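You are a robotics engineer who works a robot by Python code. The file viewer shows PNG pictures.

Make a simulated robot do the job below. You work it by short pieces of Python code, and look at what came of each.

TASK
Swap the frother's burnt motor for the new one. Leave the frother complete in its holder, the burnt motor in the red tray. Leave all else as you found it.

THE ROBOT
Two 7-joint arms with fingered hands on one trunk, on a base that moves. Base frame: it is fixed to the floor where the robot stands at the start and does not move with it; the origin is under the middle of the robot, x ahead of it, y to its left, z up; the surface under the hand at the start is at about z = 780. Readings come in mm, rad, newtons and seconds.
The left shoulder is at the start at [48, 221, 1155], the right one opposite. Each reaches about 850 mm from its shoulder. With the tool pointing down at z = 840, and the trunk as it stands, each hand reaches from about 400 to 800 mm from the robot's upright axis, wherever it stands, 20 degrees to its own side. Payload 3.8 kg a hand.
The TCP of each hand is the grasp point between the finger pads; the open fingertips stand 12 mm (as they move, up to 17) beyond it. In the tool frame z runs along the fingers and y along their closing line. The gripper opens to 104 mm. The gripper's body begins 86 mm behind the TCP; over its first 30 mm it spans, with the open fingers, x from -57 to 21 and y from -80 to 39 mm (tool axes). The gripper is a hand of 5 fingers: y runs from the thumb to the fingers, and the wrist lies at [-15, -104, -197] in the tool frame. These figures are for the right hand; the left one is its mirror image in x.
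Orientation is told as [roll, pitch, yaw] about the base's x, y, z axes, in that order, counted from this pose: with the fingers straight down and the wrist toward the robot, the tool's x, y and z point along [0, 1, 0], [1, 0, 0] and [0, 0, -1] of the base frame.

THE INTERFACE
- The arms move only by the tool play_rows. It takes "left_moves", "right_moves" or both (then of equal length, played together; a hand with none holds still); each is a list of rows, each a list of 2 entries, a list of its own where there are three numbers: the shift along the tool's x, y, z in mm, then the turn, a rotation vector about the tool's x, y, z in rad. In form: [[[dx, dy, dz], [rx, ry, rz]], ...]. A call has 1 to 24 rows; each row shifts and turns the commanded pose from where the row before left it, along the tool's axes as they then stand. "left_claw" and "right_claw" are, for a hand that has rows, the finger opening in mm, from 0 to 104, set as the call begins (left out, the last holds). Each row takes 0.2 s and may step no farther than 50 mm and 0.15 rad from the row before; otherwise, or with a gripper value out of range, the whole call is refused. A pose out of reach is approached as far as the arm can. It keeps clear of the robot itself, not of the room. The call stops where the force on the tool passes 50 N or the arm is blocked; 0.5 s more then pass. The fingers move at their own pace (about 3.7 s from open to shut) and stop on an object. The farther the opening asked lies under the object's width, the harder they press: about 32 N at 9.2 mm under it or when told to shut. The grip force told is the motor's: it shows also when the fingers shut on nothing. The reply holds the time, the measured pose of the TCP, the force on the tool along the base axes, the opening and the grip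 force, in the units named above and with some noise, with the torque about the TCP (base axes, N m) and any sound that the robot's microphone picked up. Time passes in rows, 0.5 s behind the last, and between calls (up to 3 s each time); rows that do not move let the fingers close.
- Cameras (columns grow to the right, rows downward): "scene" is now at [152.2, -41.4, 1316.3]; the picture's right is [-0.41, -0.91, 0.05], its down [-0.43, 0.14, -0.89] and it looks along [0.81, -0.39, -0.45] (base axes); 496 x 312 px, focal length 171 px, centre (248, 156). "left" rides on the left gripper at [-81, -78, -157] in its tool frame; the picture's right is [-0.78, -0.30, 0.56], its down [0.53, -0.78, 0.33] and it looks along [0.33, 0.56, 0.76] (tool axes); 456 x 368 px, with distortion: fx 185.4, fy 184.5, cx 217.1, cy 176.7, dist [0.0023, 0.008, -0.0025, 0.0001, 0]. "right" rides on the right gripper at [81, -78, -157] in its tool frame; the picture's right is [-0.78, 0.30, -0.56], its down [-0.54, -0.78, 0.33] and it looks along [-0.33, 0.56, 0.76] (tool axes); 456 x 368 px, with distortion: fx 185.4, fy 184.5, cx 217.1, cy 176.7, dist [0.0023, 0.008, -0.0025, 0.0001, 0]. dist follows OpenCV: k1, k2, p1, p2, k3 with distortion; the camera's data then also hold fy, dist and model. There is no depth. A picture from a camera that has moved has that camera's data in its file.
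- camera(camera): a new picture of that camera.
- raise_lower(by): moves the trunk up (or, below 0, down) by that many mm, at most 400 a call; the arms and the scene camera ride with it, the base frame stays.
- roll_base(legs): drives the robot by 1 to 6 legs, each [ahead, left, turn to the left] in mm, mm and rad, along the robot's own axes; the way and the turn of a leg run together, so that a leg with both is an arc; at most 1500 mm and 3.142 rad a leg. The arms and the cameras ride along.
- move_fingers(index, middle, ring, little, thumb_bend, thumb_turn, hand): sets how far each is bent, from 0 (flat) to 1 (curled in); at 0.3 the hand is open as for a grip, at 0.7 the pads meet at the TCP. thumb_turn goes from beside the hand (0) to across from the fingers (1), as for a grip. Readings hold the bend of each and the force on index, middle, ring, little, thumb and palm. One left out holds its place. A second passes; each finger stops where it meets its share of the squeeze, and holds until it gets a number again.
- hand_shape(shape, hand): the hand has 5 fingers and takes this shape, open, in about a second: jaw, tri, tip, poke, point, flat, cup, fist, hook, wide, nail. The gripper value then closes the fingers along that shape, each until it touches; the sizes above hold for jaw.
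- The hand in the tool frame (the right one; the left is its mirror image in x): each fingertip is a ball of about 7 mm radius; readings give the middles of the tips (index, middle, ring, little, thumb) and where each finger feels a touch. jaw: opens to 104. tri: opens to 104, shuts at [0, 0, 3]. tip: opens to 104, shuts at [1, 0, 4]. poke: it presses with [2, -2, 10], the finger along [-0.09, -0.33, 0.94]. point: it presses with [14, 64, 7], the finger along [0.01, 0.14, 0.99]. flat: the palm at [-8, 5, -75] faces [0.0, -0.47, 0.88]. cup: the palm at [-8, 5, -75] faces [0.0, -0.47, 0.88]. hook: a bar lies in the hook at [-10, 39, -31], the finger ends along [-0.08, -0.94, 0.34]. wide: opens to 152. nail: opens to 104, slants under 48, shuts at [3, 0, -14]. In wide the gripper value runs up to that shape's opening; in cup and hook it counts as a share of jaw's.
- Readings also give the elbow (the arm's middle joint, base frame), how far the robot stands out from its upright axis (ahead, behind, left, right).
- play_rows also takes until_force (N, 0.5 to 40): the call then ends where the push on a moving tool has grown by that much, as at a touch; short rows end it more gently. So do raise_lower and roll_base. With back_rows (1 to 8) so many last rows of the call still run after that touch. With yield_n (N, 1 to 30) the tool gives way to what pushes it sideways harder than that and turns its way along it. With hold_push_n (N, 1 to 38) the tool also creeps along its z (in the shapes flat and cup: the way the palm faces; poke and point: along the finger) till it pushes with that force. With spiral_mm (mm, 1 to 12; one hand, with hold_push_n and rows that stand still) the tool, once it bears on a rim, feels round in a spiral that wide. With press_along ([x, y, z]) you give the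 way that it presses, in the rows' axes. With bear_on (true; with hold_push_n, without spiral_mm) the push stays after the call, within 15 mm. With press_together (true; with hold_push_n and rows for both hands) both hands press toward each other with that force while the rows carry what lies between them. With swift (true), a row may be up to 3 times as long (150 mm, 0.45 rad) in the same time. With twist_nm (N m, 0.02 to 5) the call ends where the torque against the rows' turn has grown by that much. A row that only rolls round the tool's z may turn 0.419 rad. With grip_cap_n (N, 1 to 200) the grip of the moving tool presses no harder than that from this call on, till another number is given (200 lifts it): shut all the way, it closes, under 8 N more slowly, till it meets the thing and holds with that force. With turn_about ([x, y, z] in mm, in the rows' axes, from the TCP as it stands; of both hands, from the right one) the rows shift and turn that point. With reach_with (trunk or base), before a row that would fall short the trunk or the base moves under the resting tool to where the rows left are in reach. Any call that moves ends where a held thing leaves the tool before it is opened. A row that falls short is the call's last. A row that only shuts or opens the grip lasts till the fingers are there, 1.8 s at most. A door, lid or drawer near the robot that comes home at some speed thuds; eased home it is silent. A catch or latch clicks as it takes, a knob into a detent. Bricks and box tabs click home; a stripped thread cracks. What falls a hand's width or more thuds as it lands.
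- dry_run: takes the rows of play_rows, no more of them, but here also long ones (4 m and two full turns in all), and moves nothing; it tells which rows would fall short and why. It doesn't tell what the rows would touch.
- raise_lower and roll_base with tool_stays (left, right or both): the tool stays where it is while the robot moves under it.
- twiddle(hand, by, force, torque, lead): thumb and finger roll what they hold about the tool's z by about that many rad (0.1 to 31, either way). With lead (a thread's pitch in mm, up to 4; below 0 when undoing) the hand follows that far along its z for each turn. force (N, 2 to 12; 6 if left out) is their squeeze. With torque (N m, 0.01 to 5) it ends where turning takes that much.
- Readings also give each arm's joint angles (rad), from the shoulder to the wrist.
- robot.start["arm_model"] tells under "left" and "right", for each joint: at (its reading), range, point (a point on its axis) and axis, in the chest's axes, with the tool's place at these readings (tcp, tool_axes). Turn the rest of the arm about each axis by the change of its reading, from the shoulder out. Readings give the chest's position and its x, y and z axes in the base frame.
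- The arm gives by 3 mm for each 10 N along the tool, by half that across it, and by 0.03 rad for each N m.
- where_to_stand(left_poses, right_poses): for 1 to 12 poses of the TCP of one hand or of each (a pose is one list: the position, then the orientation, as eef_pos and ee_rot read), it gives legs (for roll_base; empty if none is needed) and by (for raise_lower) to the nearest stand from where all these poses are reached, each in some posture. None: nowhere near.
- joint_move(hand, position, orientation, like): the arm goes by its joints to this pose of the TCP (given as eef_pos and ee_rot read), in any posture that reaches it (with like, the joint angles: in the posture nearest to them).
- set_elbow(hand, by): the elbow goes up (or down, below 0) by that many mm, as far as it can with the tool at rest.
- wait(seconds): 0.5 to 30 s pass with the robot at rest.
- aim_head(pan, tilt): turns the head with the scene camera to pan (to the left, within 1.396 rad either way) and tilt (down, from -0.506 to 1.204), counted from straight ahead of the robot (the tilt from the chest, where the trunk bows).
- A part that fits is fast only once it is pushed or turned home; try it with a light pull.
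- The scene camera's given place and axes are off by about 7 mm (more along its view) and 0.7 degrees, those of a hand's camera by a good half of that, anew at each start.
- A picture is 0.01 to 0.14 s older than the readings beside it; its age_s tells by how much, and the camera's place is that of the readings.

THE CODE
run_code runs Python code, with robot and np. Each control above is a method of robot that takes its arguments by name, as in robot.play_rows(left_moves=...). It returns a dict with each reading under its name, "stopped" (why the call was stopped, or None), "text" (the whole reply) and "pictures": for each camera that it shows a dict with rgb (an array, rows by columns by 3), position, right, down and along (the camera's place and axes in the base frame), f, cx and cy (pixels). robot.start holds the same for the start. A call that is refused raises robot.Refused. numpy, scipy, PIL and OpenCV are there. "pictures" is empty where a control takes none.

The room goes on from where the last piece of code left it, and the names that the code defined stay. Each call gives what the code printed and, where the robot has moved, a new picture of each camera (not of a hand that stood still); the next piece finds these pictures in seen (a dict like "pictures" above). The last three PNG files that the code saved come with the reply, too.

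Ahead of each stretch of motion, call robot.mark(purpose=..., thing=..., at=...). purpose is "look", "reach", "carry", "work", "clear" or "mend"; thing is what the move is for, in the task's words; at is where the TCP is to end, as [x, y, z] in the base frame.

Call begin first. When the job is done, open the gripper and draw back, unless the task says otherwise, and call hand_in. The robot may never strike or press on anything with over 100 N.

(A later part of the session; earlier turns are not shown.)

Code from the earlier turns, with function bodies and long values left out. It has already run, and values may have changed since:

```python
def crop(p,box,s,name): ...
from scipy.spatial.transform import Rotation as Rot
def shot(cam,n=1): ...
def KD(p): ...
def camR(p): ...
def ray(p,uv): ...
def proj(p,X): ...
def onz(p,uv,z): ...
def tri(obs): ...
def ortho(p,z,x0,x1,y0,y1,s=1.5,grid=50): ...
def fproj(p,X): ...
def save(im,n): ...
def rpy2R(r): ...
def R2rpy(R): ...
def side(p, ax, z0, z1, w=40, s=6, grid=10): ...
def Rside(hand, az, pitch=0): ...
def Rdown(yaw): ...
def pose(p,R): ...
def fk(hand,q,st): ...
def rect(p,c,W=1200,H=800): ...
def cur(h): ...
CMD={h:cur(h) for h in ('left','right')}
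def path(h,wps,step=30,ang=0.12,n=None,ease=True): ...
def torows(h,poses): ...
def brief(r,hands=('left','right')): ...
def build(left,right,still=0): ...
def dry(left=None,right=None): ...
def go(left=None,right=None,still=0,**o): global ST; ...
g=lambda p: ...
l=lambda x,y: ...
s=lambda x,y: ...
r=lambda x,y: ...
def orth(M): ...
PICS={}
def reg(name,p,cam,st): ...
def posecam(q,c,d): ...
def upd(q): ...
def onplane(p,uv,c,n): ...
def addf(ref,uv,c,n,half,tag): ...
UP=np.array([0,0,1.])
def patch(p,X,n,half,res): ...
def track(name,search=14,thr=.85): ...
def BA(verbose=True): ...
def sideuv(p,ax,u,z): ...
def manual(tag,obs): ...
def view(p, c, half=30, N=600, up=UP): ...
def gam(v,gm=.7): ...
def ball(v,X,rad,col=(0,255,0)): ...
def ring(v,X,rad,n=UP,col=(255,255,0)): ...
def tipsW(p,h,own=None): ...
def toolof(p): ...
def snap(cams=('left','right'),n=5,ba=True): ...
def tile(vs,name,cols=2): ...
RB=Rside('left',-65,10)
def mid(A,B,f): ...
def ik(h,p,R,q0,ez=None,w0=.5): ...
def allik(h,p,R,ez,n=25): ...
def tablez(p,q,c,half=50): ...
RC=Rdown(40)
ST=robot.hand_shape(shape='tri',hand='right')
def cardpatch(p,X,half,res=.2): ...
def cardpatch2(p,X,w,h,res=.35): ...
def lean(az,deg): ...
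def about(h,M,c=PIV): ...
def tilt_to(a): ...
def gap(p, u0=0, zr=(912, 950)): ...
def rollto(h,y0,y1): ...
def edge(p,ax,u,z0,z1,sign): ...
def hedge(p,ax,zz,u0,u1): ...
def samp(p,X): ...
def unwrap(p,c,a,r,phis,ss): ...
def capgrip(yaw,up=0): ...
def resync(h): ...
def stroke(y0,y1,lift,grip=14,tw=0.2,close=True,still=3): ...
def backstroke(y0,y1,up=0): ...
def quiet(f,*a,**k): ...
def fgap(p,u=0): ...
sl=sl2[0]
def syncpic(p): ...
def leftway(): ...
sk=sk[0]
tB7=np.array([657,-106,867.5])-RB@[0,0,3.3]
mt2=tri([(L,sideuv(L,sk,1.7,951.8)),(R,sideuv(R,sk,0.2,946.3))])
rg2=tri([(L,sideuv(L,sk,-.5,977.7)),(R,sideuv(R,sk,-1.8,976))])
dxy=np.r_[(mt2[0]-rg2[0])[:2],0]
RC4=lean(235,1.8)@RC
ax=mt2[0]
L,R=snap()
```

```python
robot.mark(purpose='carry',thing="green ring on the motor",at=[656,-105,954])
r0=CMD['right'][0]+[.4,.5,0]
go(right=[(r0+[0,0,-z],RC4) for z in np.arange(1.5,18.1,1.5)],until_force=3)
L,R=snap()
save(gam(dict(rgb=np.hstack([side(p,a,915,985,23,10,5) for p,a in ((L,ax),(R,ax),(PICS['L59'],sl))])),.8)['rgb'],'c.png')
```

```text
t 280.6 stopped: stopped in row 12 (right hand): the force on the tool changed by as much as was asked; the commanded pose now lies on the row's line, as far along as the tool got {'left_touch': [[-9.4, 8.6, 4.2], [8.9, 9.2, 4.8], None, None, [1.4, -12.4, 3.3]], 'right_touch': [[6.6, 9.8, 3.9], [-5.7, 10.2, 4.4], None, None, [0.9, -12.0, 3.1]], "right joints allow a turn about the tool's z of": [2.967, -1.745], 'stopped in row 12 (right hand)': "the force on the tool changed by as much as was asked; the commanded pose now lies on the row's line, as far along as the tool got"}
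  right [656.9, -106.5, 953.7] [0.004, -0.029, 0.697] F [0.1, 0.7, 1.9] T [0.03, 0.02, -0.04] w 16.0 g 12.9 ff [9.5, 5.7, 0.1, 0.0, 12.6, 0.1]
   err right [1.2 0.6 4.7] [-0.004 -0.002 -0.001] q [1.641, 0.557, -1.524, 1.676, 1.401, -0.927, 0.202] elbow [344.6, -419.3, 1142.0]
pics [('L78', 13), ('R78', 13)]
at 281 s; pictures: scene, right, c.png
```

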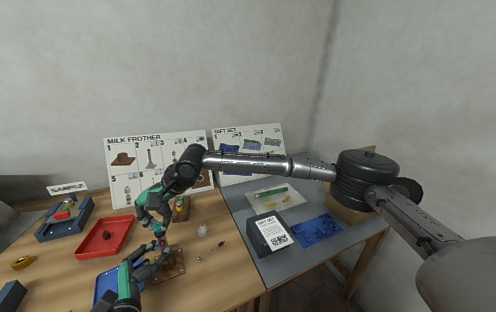

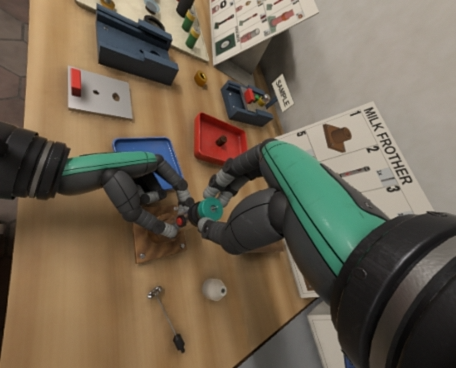

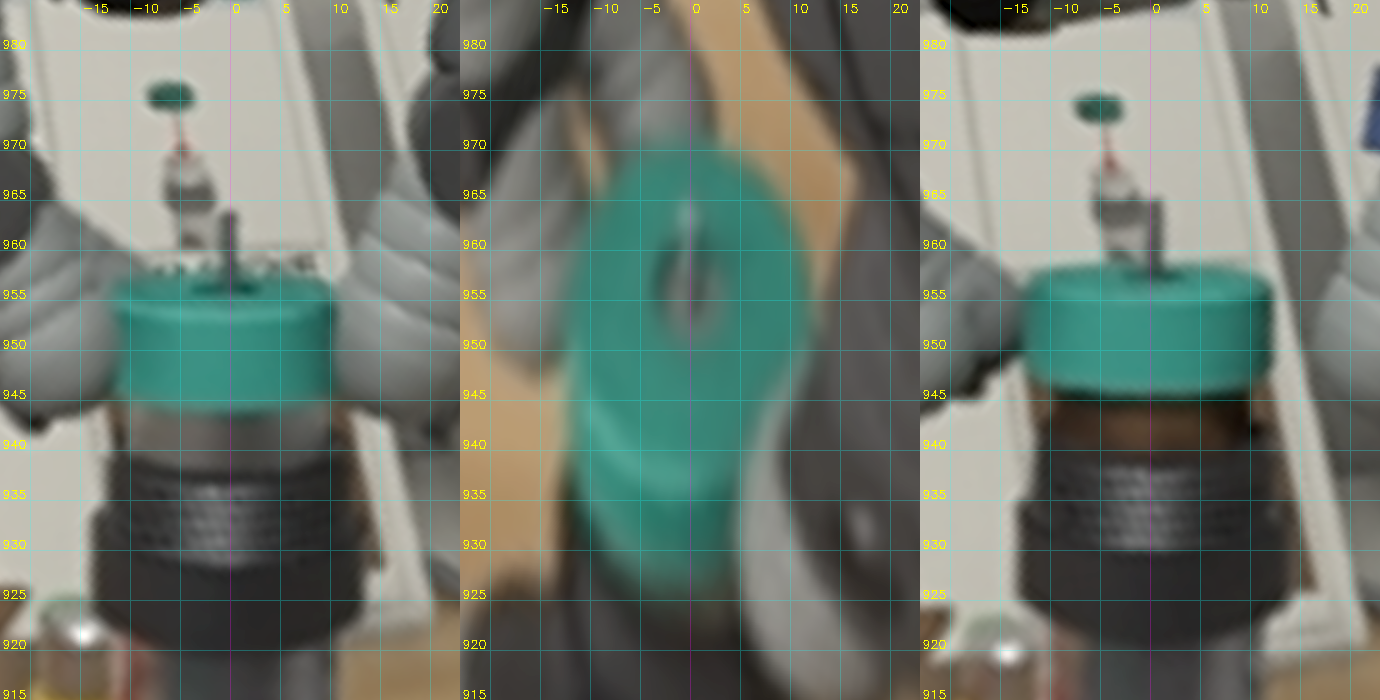

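```python
def hole(p,gs,n=3):
    gs=np.array(gs,float)
    for it in range(n):
        P_,a_,b_=patch(p,gs,UP,5.5,.1);yy,xx=np.mgrid[-55:56,-55:56];m=xx**2+yy**2<52**2;w=np.clip(np.percentile(P_[m],60)-P_,0,None)*m
        gs=gs+.1*(a_*(w*xx).sum()+b_*(w*yy).sum())/w.sum()
    return gs
hs=[(PICS[n],fproj(PICS[n],hole(PICS[n],[699.5,-236,823]))[0]) for n in ('R78','R74','R73','L73','L78')];ct=tri(hs);print(ct);ct=ct[0]
robot.mark(purpose='clear',thing="green ring on the motor",at=[657,-106,985])
go(right=[],still=1,right_claw=44);resync('right');r0=CMD['right'][0]
robot.mark(purpose='reach',thing="frother's nose cap",at=[float(ct[0]),float(ct[1]),796])
go(right=path('right',[(r0+[0,0,28],RC),([668,-150,985],RC),([694,-225,915],RC),([*ct[:2],842],RC),([*ct[:2],802],RC)],step=20))
L,R=snap();T=tipsW(R,'right');print(T[[0,1,4]],(T[0]+T[1]+2*T[4])/4,hole(R,ct))
tile([gam(view(p,ct-[0,0,25],50,600)) for p in (L,R)],'a.png')
save(gam(dict(rgb=np.hstack([side(p,a,915,985,23,10,5) for p,a in ((L,ax),(PICS['L59'],sl))])),.8)['rgb'],'c.png')
```

```text
(array([ 701.6, -237.9,  822.8]), [0.4, 0.5, 0.9, 0.6, 0.8])
t 282.4 stopped: None {'left_mean force': [0.51, 0.09, 1.89], 'left_touch': [[-9.3, 8.2, 5.0], [9.0, 9.5, 5.3], None, None, [-0.2, -13.2, 3.1]], 'right_mean force': [0.08, -0.06, 0.63], "right joints allow a turn about the tool's z of": [2.967, -1.745]}
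  right [657.2, -106.3, 953.0] [0.005, -0.026, 0.696] F [0.1, -1.2, -0.9] T [-0.01, -0.02, -0.02] w 43.2 g 0.1 ff [0.0, 0.1, 0.1, 0.0, 0.0, 0.0]
   err right [ 0.3  0.2 -0.7] [-0.001  0.003 -0.001] q [1.639, 0.557, -1.524, 1.676, 1.401, -0.927, 0.202] elbow [344.6, -419.3, 1142.0]
t 286.4 stopped: None {'left_touch': [[-9.3, 7.5, 3.7], [8.8, 9.3, 2.9], None, None, [0.2, -14.1, 2.4]], "right joints allow a turn about the tool's z of": [2.443, -0.698]}
  right [701.0, -237.6, 800.7] [0.005, -0.003, 0.698] F [-0.2, 0.5, -0.4] T [-0.01, 0.01, 0.02] w 43.2 g 0.1 ff [0.0, 0.0, 0.0, 0.0, 0.1, 0.1]
   err right [-0.6  0.3 -1.3] [ 0.006  0.001 -0.   ] q [1.351, 0.579, -1.491, 1.241, 1.585, -0.757, -0.414] elbow [325.8, -418.6, 1071.5]
pics [('L79', 16), ('R79', 11)]
[[ 717.63514546 -211.0069273   798.72126746]
 [ 728.40018808 -223.51347939  798.72474454]
 [ 678.46212487 -255.79374614  798.88037698]] [ 700.73989582 -236.52697474  798.80169149] [ 701.38425396 -237.46504452  822.8       ]
at 286 s; pictures: scene, right, a.png, c.png
```

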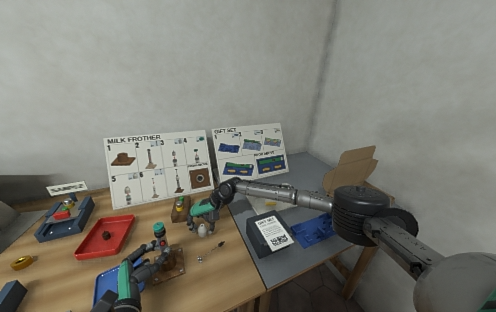

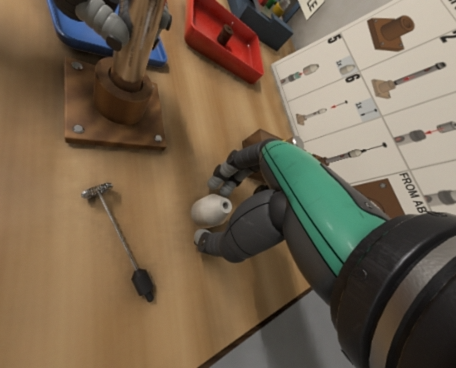

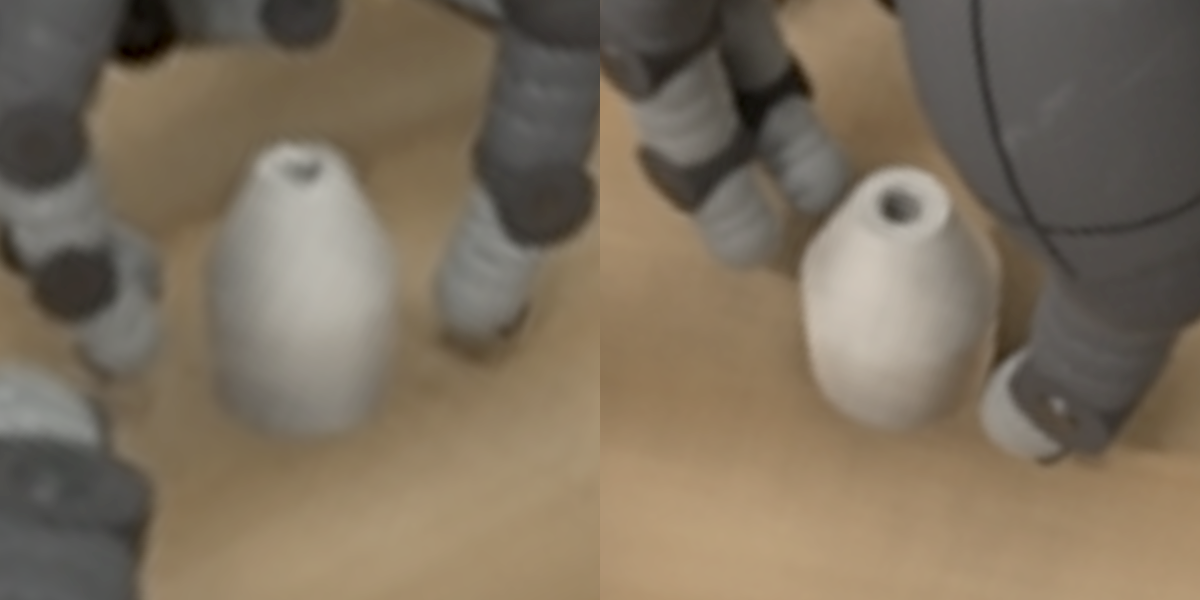

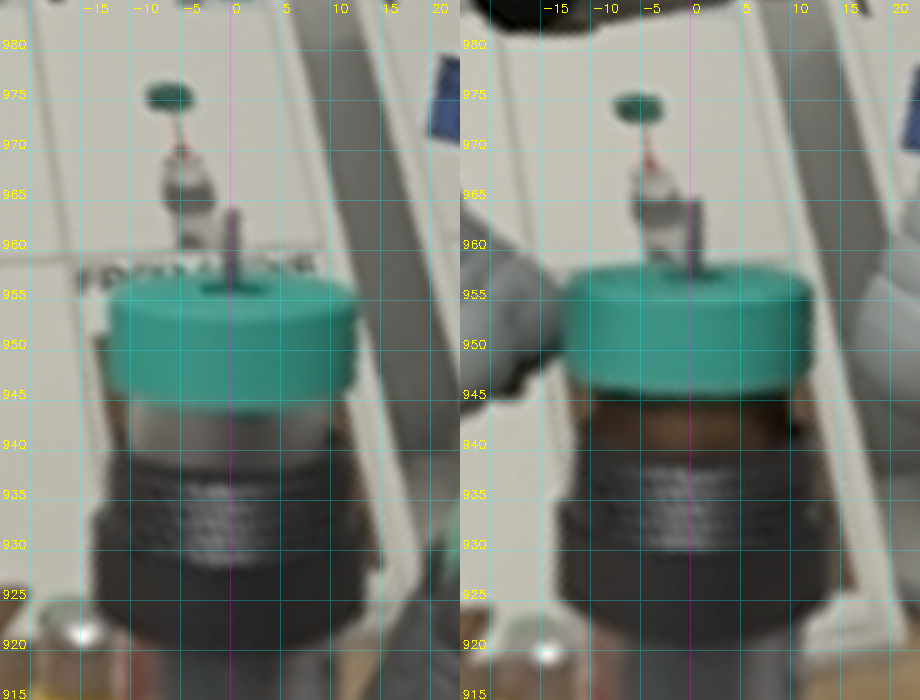

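```python
go(right=path('right',[(CMD['right'][0]+[.9,-.7,-5.8],RC)],n=2),still=7,right_claw=0,grip_cap_n=12);print(ST['right_fingertips'])
resync('right');r0=CMD['right'][0];off=ct-r0;print(off)
robot.mark(purpose='carry',thing="frother's nose cap",at=[655,-106,955])
tA=np.r_[ax[:2]+[1,0]-off[:2],984]
go(right=path('right',[(r0+[0,0,50],RC),([688,-200,955],RC),(tA+[6,-20,10],RC),(tA,RC)],step=22))
L,R=snap()
save(gam(dict(rgb=np.hstack([side(p,ax,910,1020,30,9,5) for p in (L,R)])),.9)['rgb'],'c.png')
```

```text
t 288.7 stopped: None {'left_mean force': [0.29, 0.21, 1.49], 'left_touch': [[-8.8, 8.4, 4.4], [8.8, 9.8, 4.0], None, None, [-0.4, -14.8, 2.8]], 'right_mean force': [0.1, -0.14, 0.03], 'right_touch': [[6.9, 11.2, 4.0], [-6.7, 11.6, 4.4], None, None, [0.1, -18.1, 2.5]], "right joints allow a turn about the tool's z of": [2.443, -0.698]}
  right [701.8, -237.2, 796.4] [0.005, -0.005, 0.698] F [0.2, -0.9, -0.7] T [-0.04, -0.02, 0.0] w 21.8 g 11.0 ff [6.3, 3.9, 0.0, 0.0, 10.1, 0.1]
   err right [-0.7  1.4  0.2] [ 0.007 -0.001 -0.   ] q [1.34, 0.572, -1.489, 1.223, 1.587, -0.75, -0.428] elbow [327.9, -414.7, 1068.3]
[[8.6, 15.7, 3.6], [-9.3, 16.4, 3.9], [-25.0, -6.0, -64.7], [-35.4, -6.7, -70.1], [-0.9, -22.6, 2.8]]
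[-0.14576478 -1.28310434 26.57471723]
t 292.6 stopped: None {'left_touch': [[-9.0, 8.0, 4.3], [8.8, 9.1, 5.5], None, None, [0.4, -14.6, 3.8]], 'right_touch': [[7.7, 12.1, 4.2], [-7.1, 11.8, 3.9], None, None, [0.7, -17.3, 2.9]], "right joints allow a turn about the tool's z of": [2.793, -1.571]}
  right [656.7, -103.3, 983.7] [0.003, 0.004, 0.697] F [-0.6, 0.0, -0.3] T [0.0, -0.03, 0.01] w 21.4 g 11.9 ff [8.0, 5.3, 0.1, 0.0, 12.7, 0.1]
   err right [ 1.3  1.4 -0.3] [-0.     0.005 -0.001] q [1.689, 0.531, -1.492, 1.653, 1.454, -1.012, 0.194] elbow [352.2, -413.1, 1155.9]
pics [('L80', 14), ('R80', 13)]
at 293 s; pictures: scene, right, c.png
```

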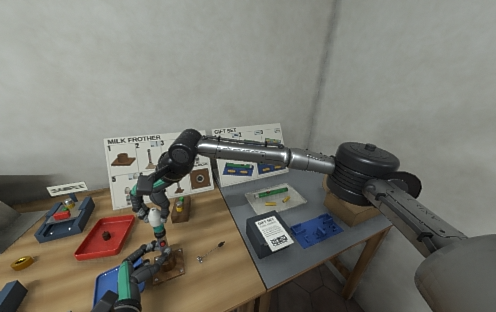

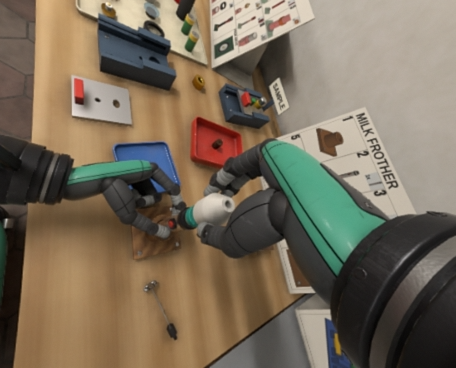

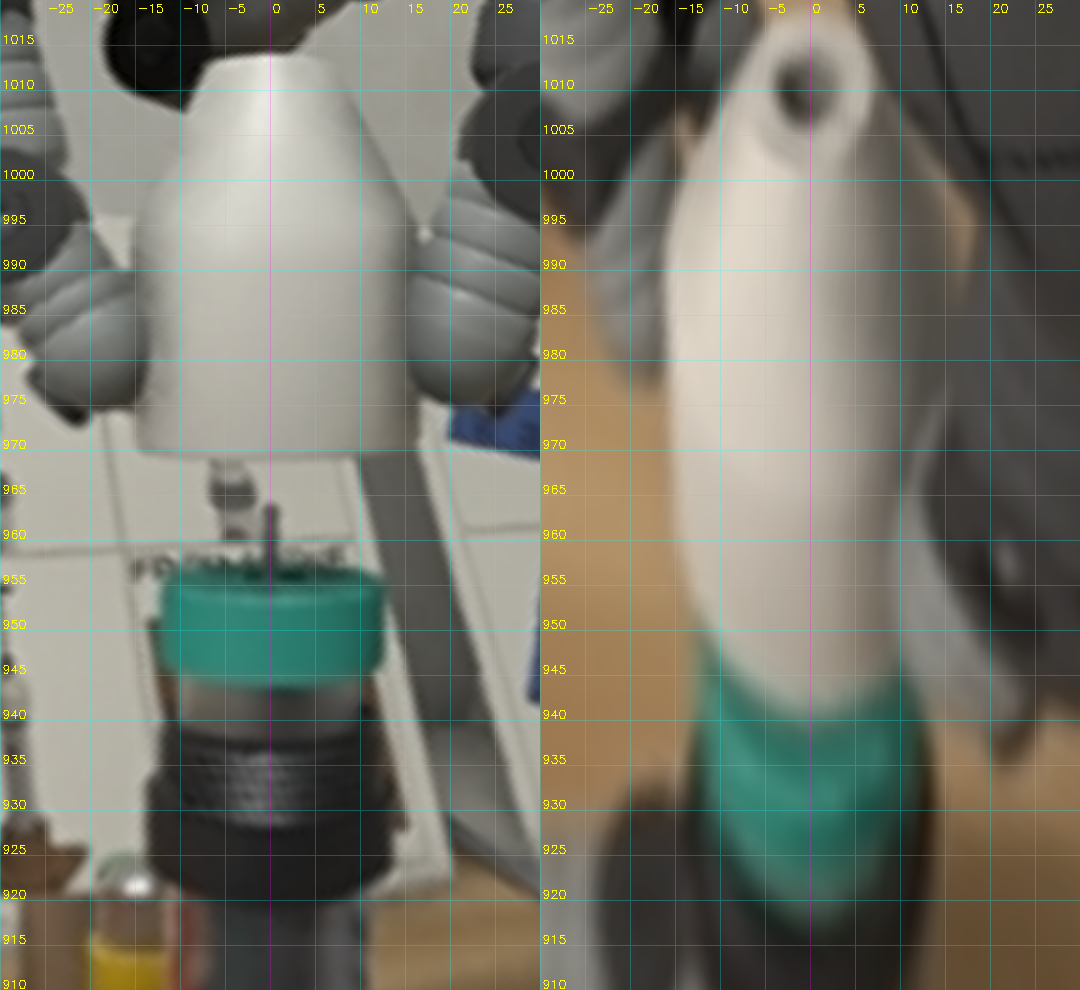

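```python
tp=tri([(L,sideuv(L,ax,-.5,1012.3)),(R,sideuv(R,ax,-.3,1009.7))]);bt=tri([(L,sideuv(L,ax,.9,969.8)),(R,sideuv(R,ax,0.2,968.2))]);rg=tri([(L,sideuv(L,ax,0.1,956)),(R,sideuv(R,ax,0,953.5))]);print(tp,bt,rg)
a1=tp[0]-bt[0];a1/=np.linalg.norm(a1);a2=rg[0]-np.array([657,-106,800]);a2/=np.linalg.norm(a2);w=np.cross(a1,a2);print(a1,a2,np.degrees(w))
Mt=Rot.from_rotvec(w*.8).as_matrix();p1,R1_=about('right',Mt,bt[0]);p1=p1+np.r_[(rg[0]-bt[0])[:2]+[.3,.2],0]
go(right=[(p1+[0,0,-z],R1_) for z in (4,8,11,13,15,17,19.5,22,24.5,27,29,30.5,32,33.5,35,36.5)],until_force=3)
L,R=snap();print(fgap(L,3))
save(gam(dict(rgb=np.hstack([side(p,ax,900,1000,30,9,5) for p in (L,R)])),.9)['rgb'],'c.png')
```

```text
(array([ 653.1, -105.1, 1011.8]), [0.6, 0.6]) (array([ 653.2, -106.1,  969.9]), [0.1, 0.1]) (array([ 653.1, -105.6,  956.1]), [0.4, 0.4])
[-0.00238595  0.02385949  0.99971247] [-0.02497611  0.00256165  0.99968477] [ 1.21988727 -1.29395248  0.03379335]
t 296.4 stopped: stopped in row 16 (right hand): the force on the tool changed by as much as was asked; the commanded pose now lies on the row's line, as far along as the tool got {'left_touch': [[-9.0, 9.0, 3.9], [8.7, 8.4, 4.2], None, None, [0.1, -13.8, 2.3]], 'right_touch': [[7.5, 12.7, 3.4], [-6.7, 11.7, 4.1], None, None, [-0.1, -16.9, 3.2]], "right joints allow a turn about the tool's z of": [2.967, -1.745], 'stopped in row 16 (right hand)': "the force on the tool changed by as much as was asked; the commanded pose now lies on the row's line, as far along as the tool got"}
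  right [657.3, -104.4, 951.7] [-0.001, -0.019, 0.698] F [-0.1, -0.4, 1.1] T [0.02, -0.01, -0.02] w 21.0 g 11.7 ff [8.6, 4.7, 0.1, 0.1, 12.8, 0.0]
   err right [ 1.9 -0.1  4.1] [-0.006  0.003 -0.001] q [1.625, 0.545, -1.513, 1.669, 1.382, -0.941, 0.202] elbow [348.5, -416.8, 1139.4]
pics [('L81', 11), ('R81', 13)]
(918.55, 13.95)
at 296 s; pictures: scene, right, c.png
```

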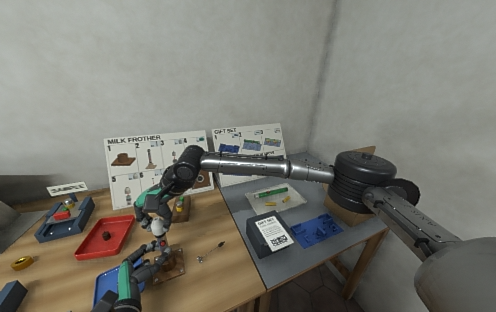

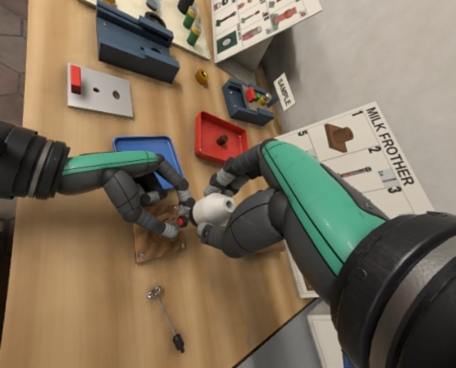

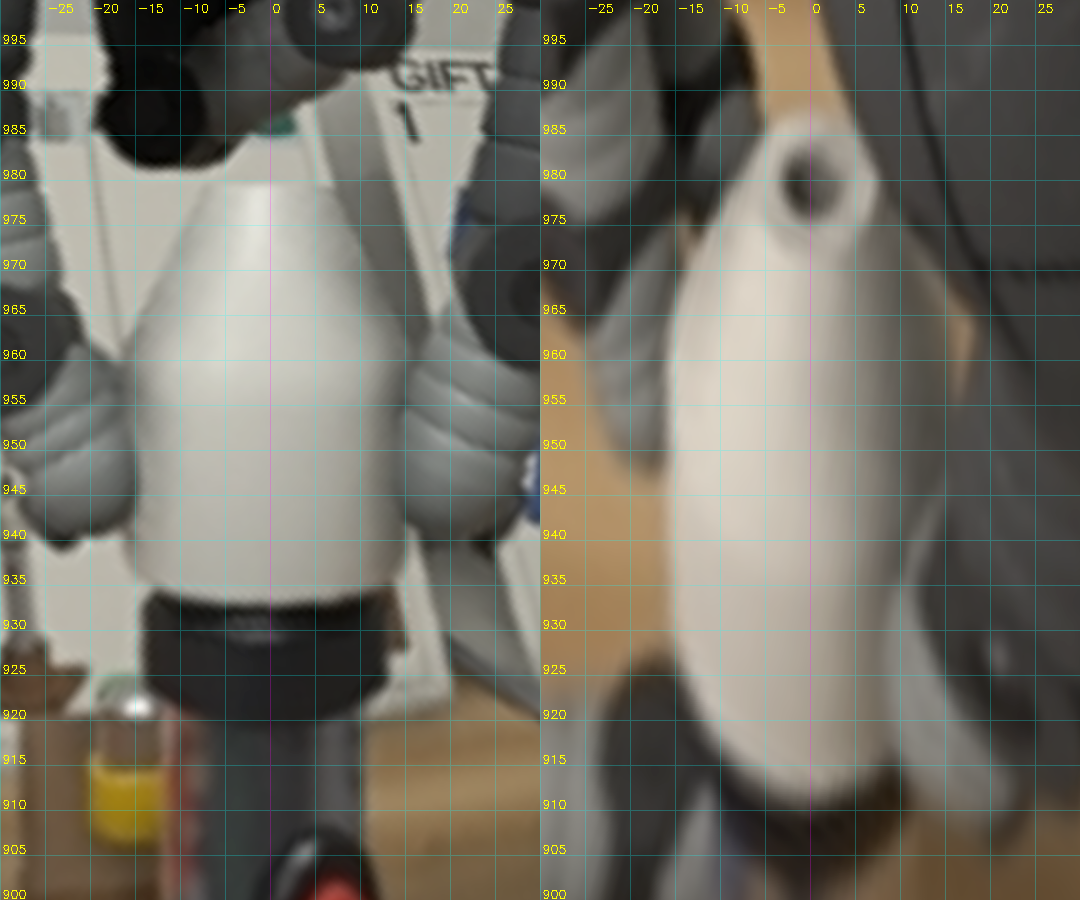

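```python
cc=np.array([655,-105.7,947.5]);robot.mark(purpose='work',thing="frother's nose cap",at=[655,-106,946])
stroke(40,-55,-2.2,close=False,still=2,tw=0.15);TIN=[95]
L,=snap(('left',));print('GAP',fgap(L,3))
quiet(backstroke,-55,118)
quiet(stroke,118,-55,-2.2,grip=13,still=2,tw=0.15);TIN[0]+=173
L,R=snap();print('GAP',fgap(L,3),ST['right_mean force'],ST['left_mean force'],ST['right_wrist_torque'],ST['right_eef_pos'],ST['left_fingertips'])
save(gam(dict(rgb=np.hstack([side(p,ax,880,1000,35,8,5) for p in (L,R)])),.8)['rgb'],'c.png')
```

```text
t 299.3 stopped: None {'left_mean force': [0.91, -0.96, 0.8], 'left_touch': [[-8.8, 9.1, 4.0], [9.0, 8.8, 5.0], None, None, [0.2, -14.7, 3.6]], 'right_mean force': [-0.18, 0.5, 4.75], 'right_touch': [[6.5, 10.5, 4.5], [-7.9, 12.1, 3.9], None, None, [-0.9, -18.2, 3.5]], "right joints allow a turn about the tool's z of": [1.222, -3.316]}
  right [657.1, -109.2, 949.8] [0.002, -0.024, -0.963] F [-0.1, 0.1, 6.2] T [0.04, 0.04, 0.0] w 20.7 g 11.9 ff [8.5, 3.5, 0.0, 0.0, 12.5, 0.0]
   err right [ 0.5 -1.2  0.4] [-0.002 -0.005 -0.003] q [1.653, 0.119, -1.559, 1.473, 0.915, -1.868, 1.963] elbow [408.6, -306.0, 1146.2]
off [ 0.  -2.9  3.6] c [ 654.4 -106.   947.9]
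pics [('L82', 14)]
GAP (919.2, 13.3)
pics [('L83', 14), ('R83', 9)]
GAP (919.15, 12.25) [0.48, 0.51, 3.02] [-1.09, -0.6, 0.28] [-0.02, 0.0, 0.03] [656.3, -107.1, 948.3] [[-8.0, 13.1, 3.6], [7.3, 12.5, 4.6], [25.7, -4.3, -66.4], [37.2, -5.5, -70.9], [-0.1, -18.8, 3.0]]
at 312 s; pictures: scene, right, c.png
```

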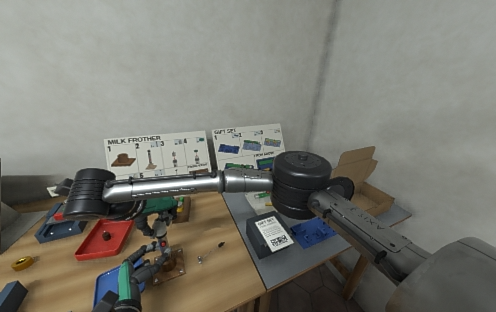

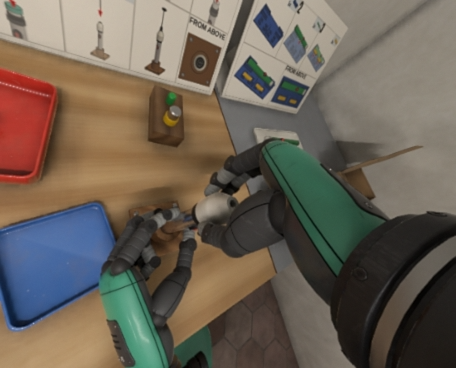

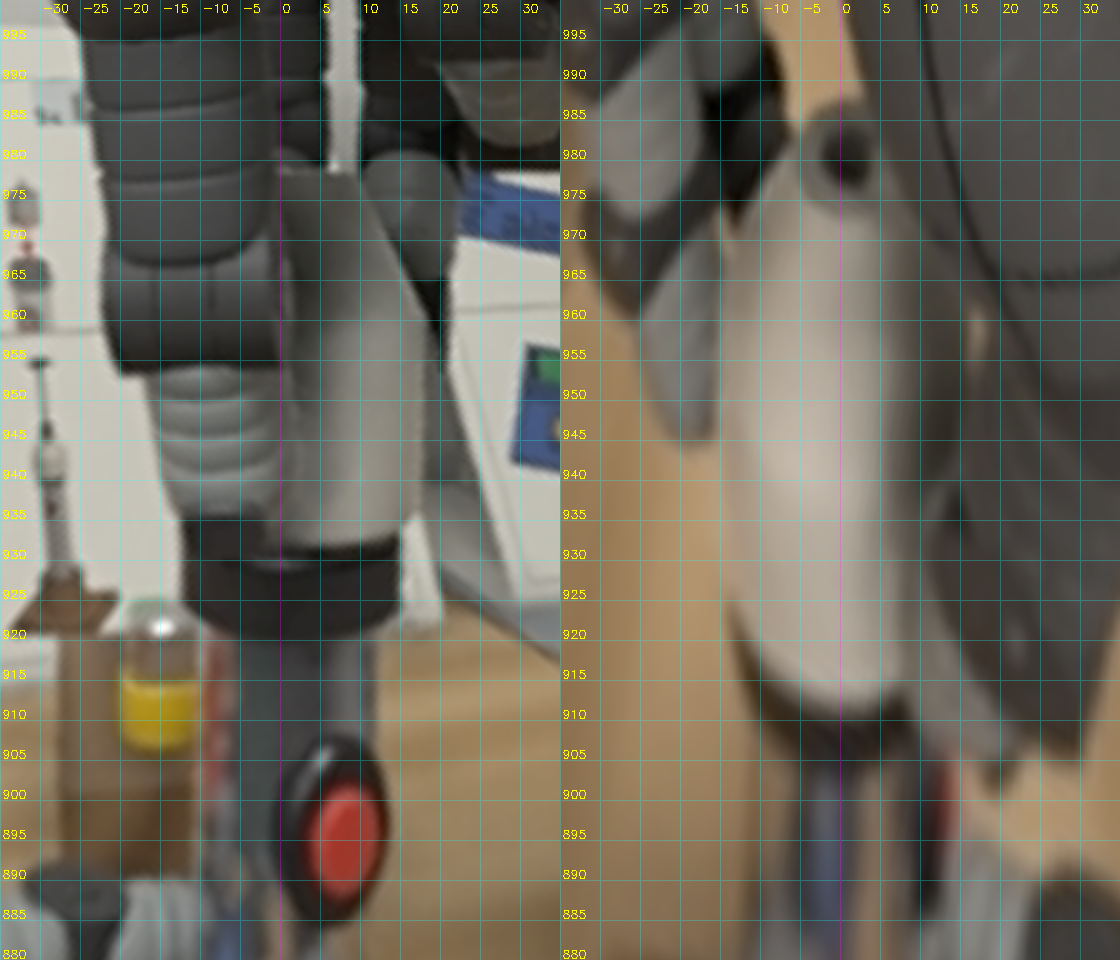

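```python
for k in range(4):
    cc[2]-=.6
    quiet(backstroke,-55,118)
    quiet(stroke,118,-55,-1.5,grip=13,still=2,tw=0.12);TIN[0]+=173
    L,=snap(('left',));g1=fgap(L,4);print('GAP',g1,ST['right_mean force'],ST['left_mean force'],ST['right_wrist_torque'],ST['left_wrist_torque'],ST['right_eef_pos'])
    if ST['stopped'] or g1[1]<9.5 or ST['right_wrist_torque'][2]>.08: break
L,R=snap();print(TIN,ST['left_fingertips'])
save(gam(dict(rgb=np.hstack([side(p,ax,850,1000,35,7,5) for p in (L,R)])),.8)['rgb'],'c.png')
```

```text
pics [('L84', 14)]
GAP (918.4, 11.5) [1.36, -0.82, 3.16] [-1.63, 0.2, -0.12] [-0.04, -0.07, 0.05] [-0.02, 0.01, -0.06] [655.0, -105.8, 951.4]
pics [('L85', 14)]
GAP (918.75, 10.8) [-0.43, -1.22, 1.43] [0.86, 1.65, 0.28] [-0.03, -0.02, 0.03] [-0.01, 0.03, -0.03] [654.0, -105.4, 948.8]
pics [('L86', 14)]
GAP (918.8, 10.05) [-0.35, -0.79, 2.84] [0.44, 0.54, 0.57] [-0.01, 0.01, 0.01] [0.03, 0.05, -0.03] [655.5, -106.0, 946.7]
pics [('L87', 14)]
GAP (918.35, 9.0) [0.6, -1.09, 1.15] [-1.19, 1.18, -0.1] [-0.02, -0.01, 0.02] [0.0, 0.01, -0.03] [655.3, -105.2, 945.1]
pics [('L88', 15), ('R88', 9)]
[960] [[-8.1, 13.3, 4.6], [7.6, 14.8, 3.6], [25.7, -4.3, -66.4], [37.2, -5.5, -70.9], [0.4, -17.8, 2.7]]
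at 359 s; pictures: scene, right, c.png
```

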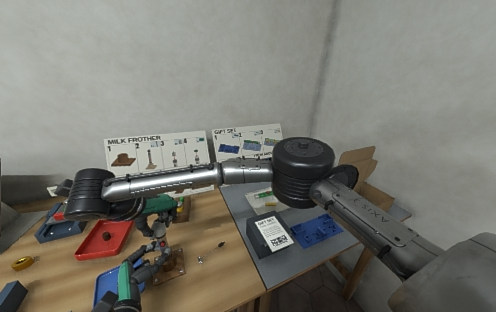

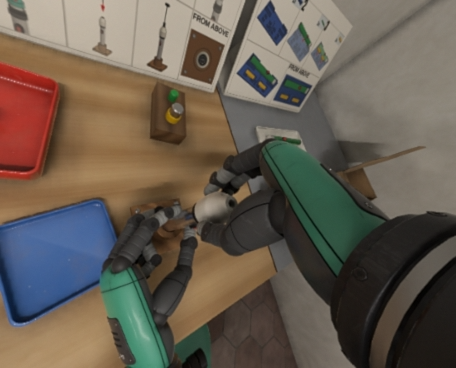

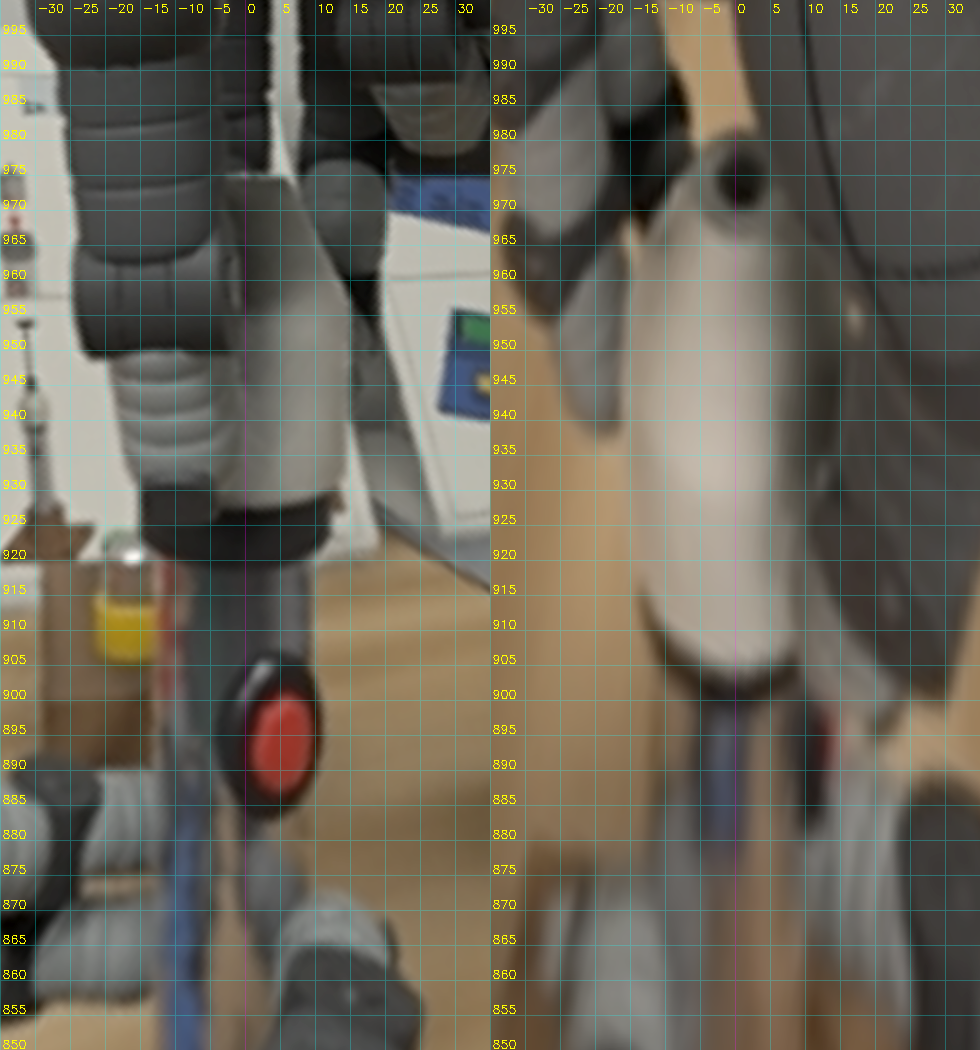

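```python
cc[2]-=.4
quiet(backstroke,-55,118)
go(right=[],left=[],still=8,right_claw=0,grip_cap_n=26)
stroke(118,-55,-1.2,close=False,still=2,tw=0.12)
brief(ST,['left']);print(ST['left_fingertips'],ST['right_fingertips'])
L,R=snap();print(fgap(L,0))
save(gam(dict(rgb=np.hstack([side(p,ax,850,1000,35,7,5) for p in (L,R)])),.8)['rgb'],'c.png')
```

```text
t 365.8 stopped: None {'left_mean force': [-0.02, 1.45, 1.22], 'left_touch': [[-6.1, 8.8, 4.2], [8.9, 8.9, 5.5], None, None, [0.7, -12.9, 3.5]], 'right_mean force': [0.05, -0.79, 0.04], 'right_touch': [[7.0, 13.8, 4.0], [-8.3, 16.1, 3.6], None, None, [0.3, -14.8, 2.7]], "left joints allow a turn about the tool's z of": [0.175, -2.618], "right joints allow a turn about the tool's z of": [4.189, -0.349]}
  left [656.3, -100.6, 869.7] [-1.395, -0.001, 0.437] F [0.7, 1.4, 2.5] T [-0.02, 0.02, 0.0] w 11.9 g 26.1 ff [15.4, 11.8, 0.1, 0.0, 25.8, 0.0]
  right [654.9, -106.1, 947.5] [-0.001, -0.002, 2.061] F [-0.5, -1.1, -1.1] T [0.0, -0.01, 0.0] w 20.0 g 26.1 ff [10.8, 13.7, 0.1, 0.0, 25.3, 0.0]
   err left [-1.4  1.5  2.1] [ 0.     0.    -0.003] q [0.037, 0.316, -0.52, 1.944, -0.726, -0.457, 2.421] elbow [256.6, 275.0, 875.2]
   err right [-0.1 -0.4 -0.7] [0.002 0.    0.002] q [1.602, 0.101, -1.403, 0.796, 2.042, -1.648, -1.597] elbow [406.8, -302.3, 1137.3]
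t 369.8 stopped: stopped in row 18 (right hand): the torque grew by the amount asked; the commanded pose is now the measured one {'left_touch': [[-10.4, 9.3, 4.9], [10.6, 9.9, 6.8], None, None, [1.3, -13.1, 3.3]], 'right_touch': [[7.1, 12.9, 4.4], [-7.9, 16.5, 4.1], None, None, [-1.3, -14.8, 2.9]], "right joints allow a turn about the tool's z of": [1.745, -2.793], 'stopped in row 18 (right hand)': 'the torque grew by the amount asked; the commanded pose is now the measured one'}
  right [655.0, -107.4, 947.6] [0.002, -0.01, -0.351] F [1.1, 0.0, -0.2] T [-0.02, 0.01, 0.14] w 19.7 g 26.3 ff [13.2, 12.2, 0.1, 0.1, 24.2, 0.0]
   err right [ 0.7 -1.5  1.3] [-0.003 -0.006  0.607] q [1.806, 0.333, -1.73, 1.723, 0.99, -1.4, 1.574] elbow [382.8, -363.6, 1186.3]
off [0.7 0.2 3.7] c [ 653.9 -106.2  943.8]
t 369.8 stopped: stopped in row 18 (right hand): the torque grew by the amount asked; the commanded pose is now the measured one {'left_touch': [[-10.4, 9.3, 4.9], [10.6, 9.9, 6.8], None, None, [1.3, -13.1, 3.3]], 'right_touch': [[7.1, 12.9, 4.4], [-7.9, 16.5, 4.1], None, None, [-1.3, -14.8, 2.9]], "right joints allow a turn about the tool's z of": [1.745, -2.793], 'stopped in row 18 (right hand)': 'the torque grew by the amount asked; the commanded pose is now the measured one'}
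  left [656.7, -102.0, 870.0] [-1.393, 0.006, 0.43] F [-1.5, 2.7, 2.5] T [0.05, 0.09, -0.1] w 10.5 g 26.0 ff [11.6, 12.1, 0.0, 0.0, 25.4, 0.0]
[[-11.4, 12.5, 5.3], [10.3, 13.4, 2.9], [25.7, -4.3, -66.4], [37.2, -5.5, -70.9], [2.6, -16.8, 2.3]] [[8.7, 16.5, 2.4], [-10.1, 20.3, 3.9], [-24.9, -4.0, -64.9], [-37.0, -5.3, -70.7], [-0.3, -18.6, 2.7]]
pics [('L89', 14), ('R89', 12)]
(920.3, 8.95)
at 370 s; pictures: scene, right, left, c.png
```

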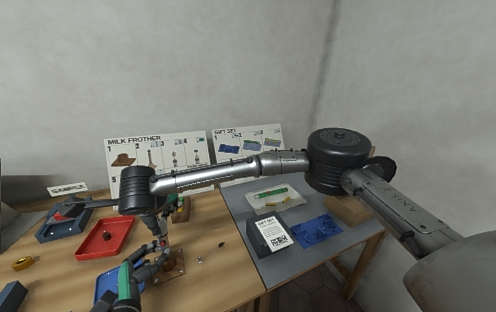

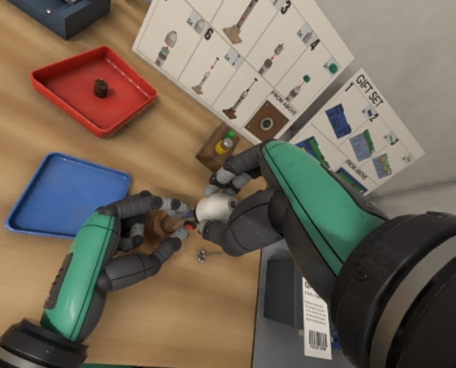

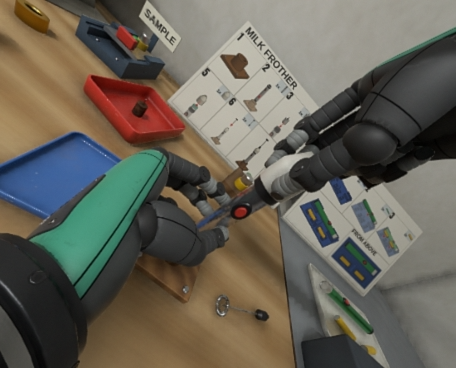

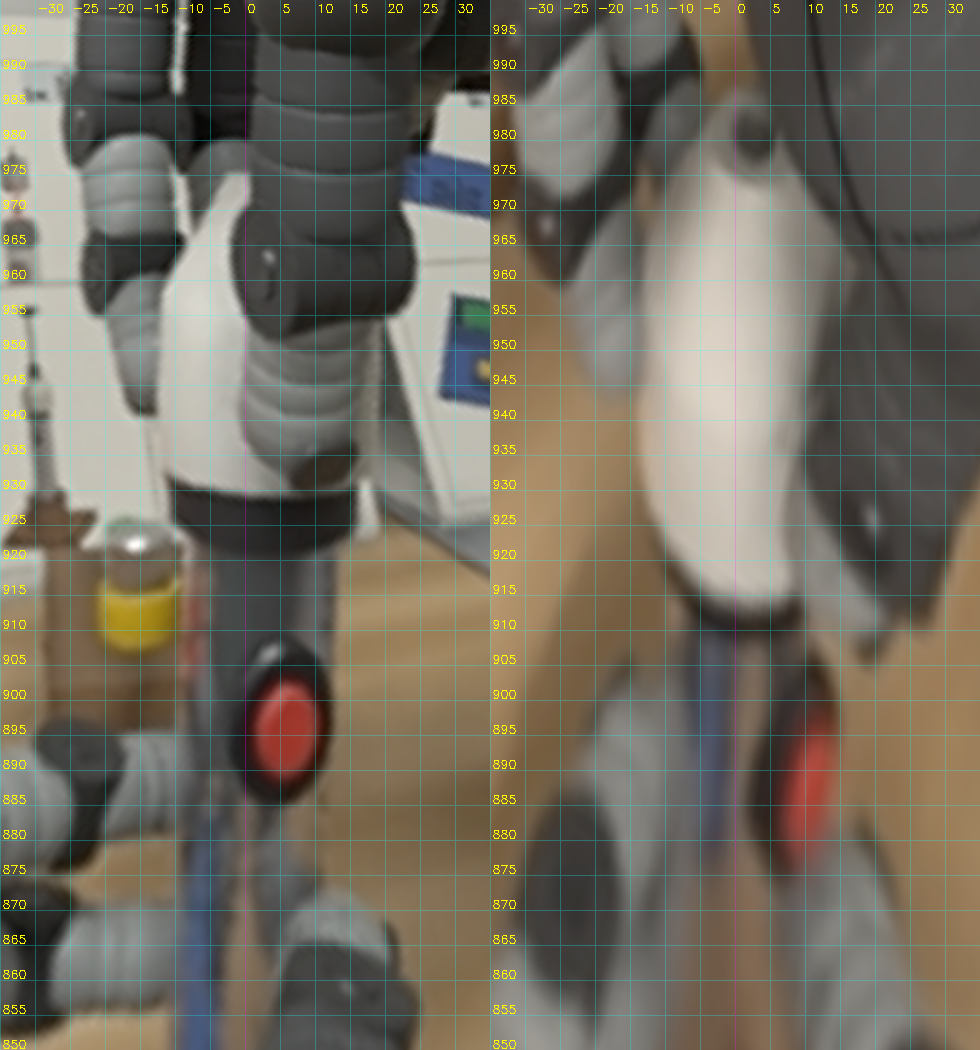

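```python
resync('right');p0,Ra=CMD['right']
ps=[(p0+[0,0,-.2*k],Rot.from_euler('z',-2*k,degrees=True).as_matrix()@Ra) for k in range(1,9)]
go(right=ps,still=2,twist_nm=0.09,grip_cap_n=30)
brief(ST,['left']);print(ST['left_fingertips'],ST['right_fingertips'])
L,R=snap();print(fgap(L,0))
save(gam(dict(rgb=np.hstack([side(p,ax,850,1000,35,7,5) for p in (L,R)])),.8)['rgb'],'c.png')
```

```text
t 372.8 stopped: stopped in row 8 (right hand): the torque grew by the amount asked; the commanded pose is now the measured one {'left_touch': [[-8.9, 7.7, 4.8], [2.7, 9.6, 8.9], None, None, [0.0, -12.3, 4.4]], 'right_touch': [[8.2, 13.0, 4.3], [-9.0, 12.5, 2.9], None, None, [6.9, -13.9, 3.2]], "right joints allow a turn about the tool's z of": [1.571, -2.967], 'stopped in row 8 (right hand)': 'the torque grew by the amount asked; the commanded pose is now the measured one'}
  right [657.0, -109.1, 947.1] [0.004, -0.015, -0.593] F [0.6, -2.5, 0.0] T [0.01, 0.0, 0.11] w 19.1 g 29.3 ff [14.7, 14.9, 0.0, 0.0, 27.1, 0.0]
   err right [ 1.6 -2.7  0.9] [-0.001 -0.004  0.038] q [1.789, 0.253, -1.714, 1.649, 0.998, -1.557, 1.766] elbow [393.8, -344.1, 1183.8]
t 372.8 stopped: stopped in row 8 (right hand): the torque grew by the amount asked; the commanded pose is now the measured one {'left_touch': [[-8.9, 7.7, 4.8], [2.7, 9.6, 8.9], None, None, [0.0, -12.3, 4.4]], 'right_touch': [[8.2, 13.0, 4.3], [-9.0, 12.5, 2.9], None, None, [6.9, -13.9, 3.2]], "right joints allow a turn about the tool's z of": [1.571, -2.967], 'stopped in row 8 (right hand)': 'the torque grew by the amount asked; the commanded pose is now the measured one'}
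  left [653.7, -99.0, 868.5] [-1.393, 0.008, 0.427] F [-1.5, 6.1, 1.5] T [0.0, 0.04, -0.1] w 11.3 g 26.0 ff [13.8, 10.6, 0.0, 0.0, 25.5, 0.0]
[[-8.5, 12.3, 4.4], [5.2, 11.9, 2.7], [25.7, -4.3, -66.4], [37.2, -5.5, -70.9], [0.0, -15.9, 1.0]] [[10.0, 17.4, 3.6], [-10.5, 17.1, 3.0], [-24.9, -4.0, -64.9], [-37.0, -5.3, -70.7], [9.8, -18.1, 3.2]]
pics [('L90', 14), ('R90', 10)]
(920.45, 8.45)
at 373 s; pictures: scene, right, left, c.png
```

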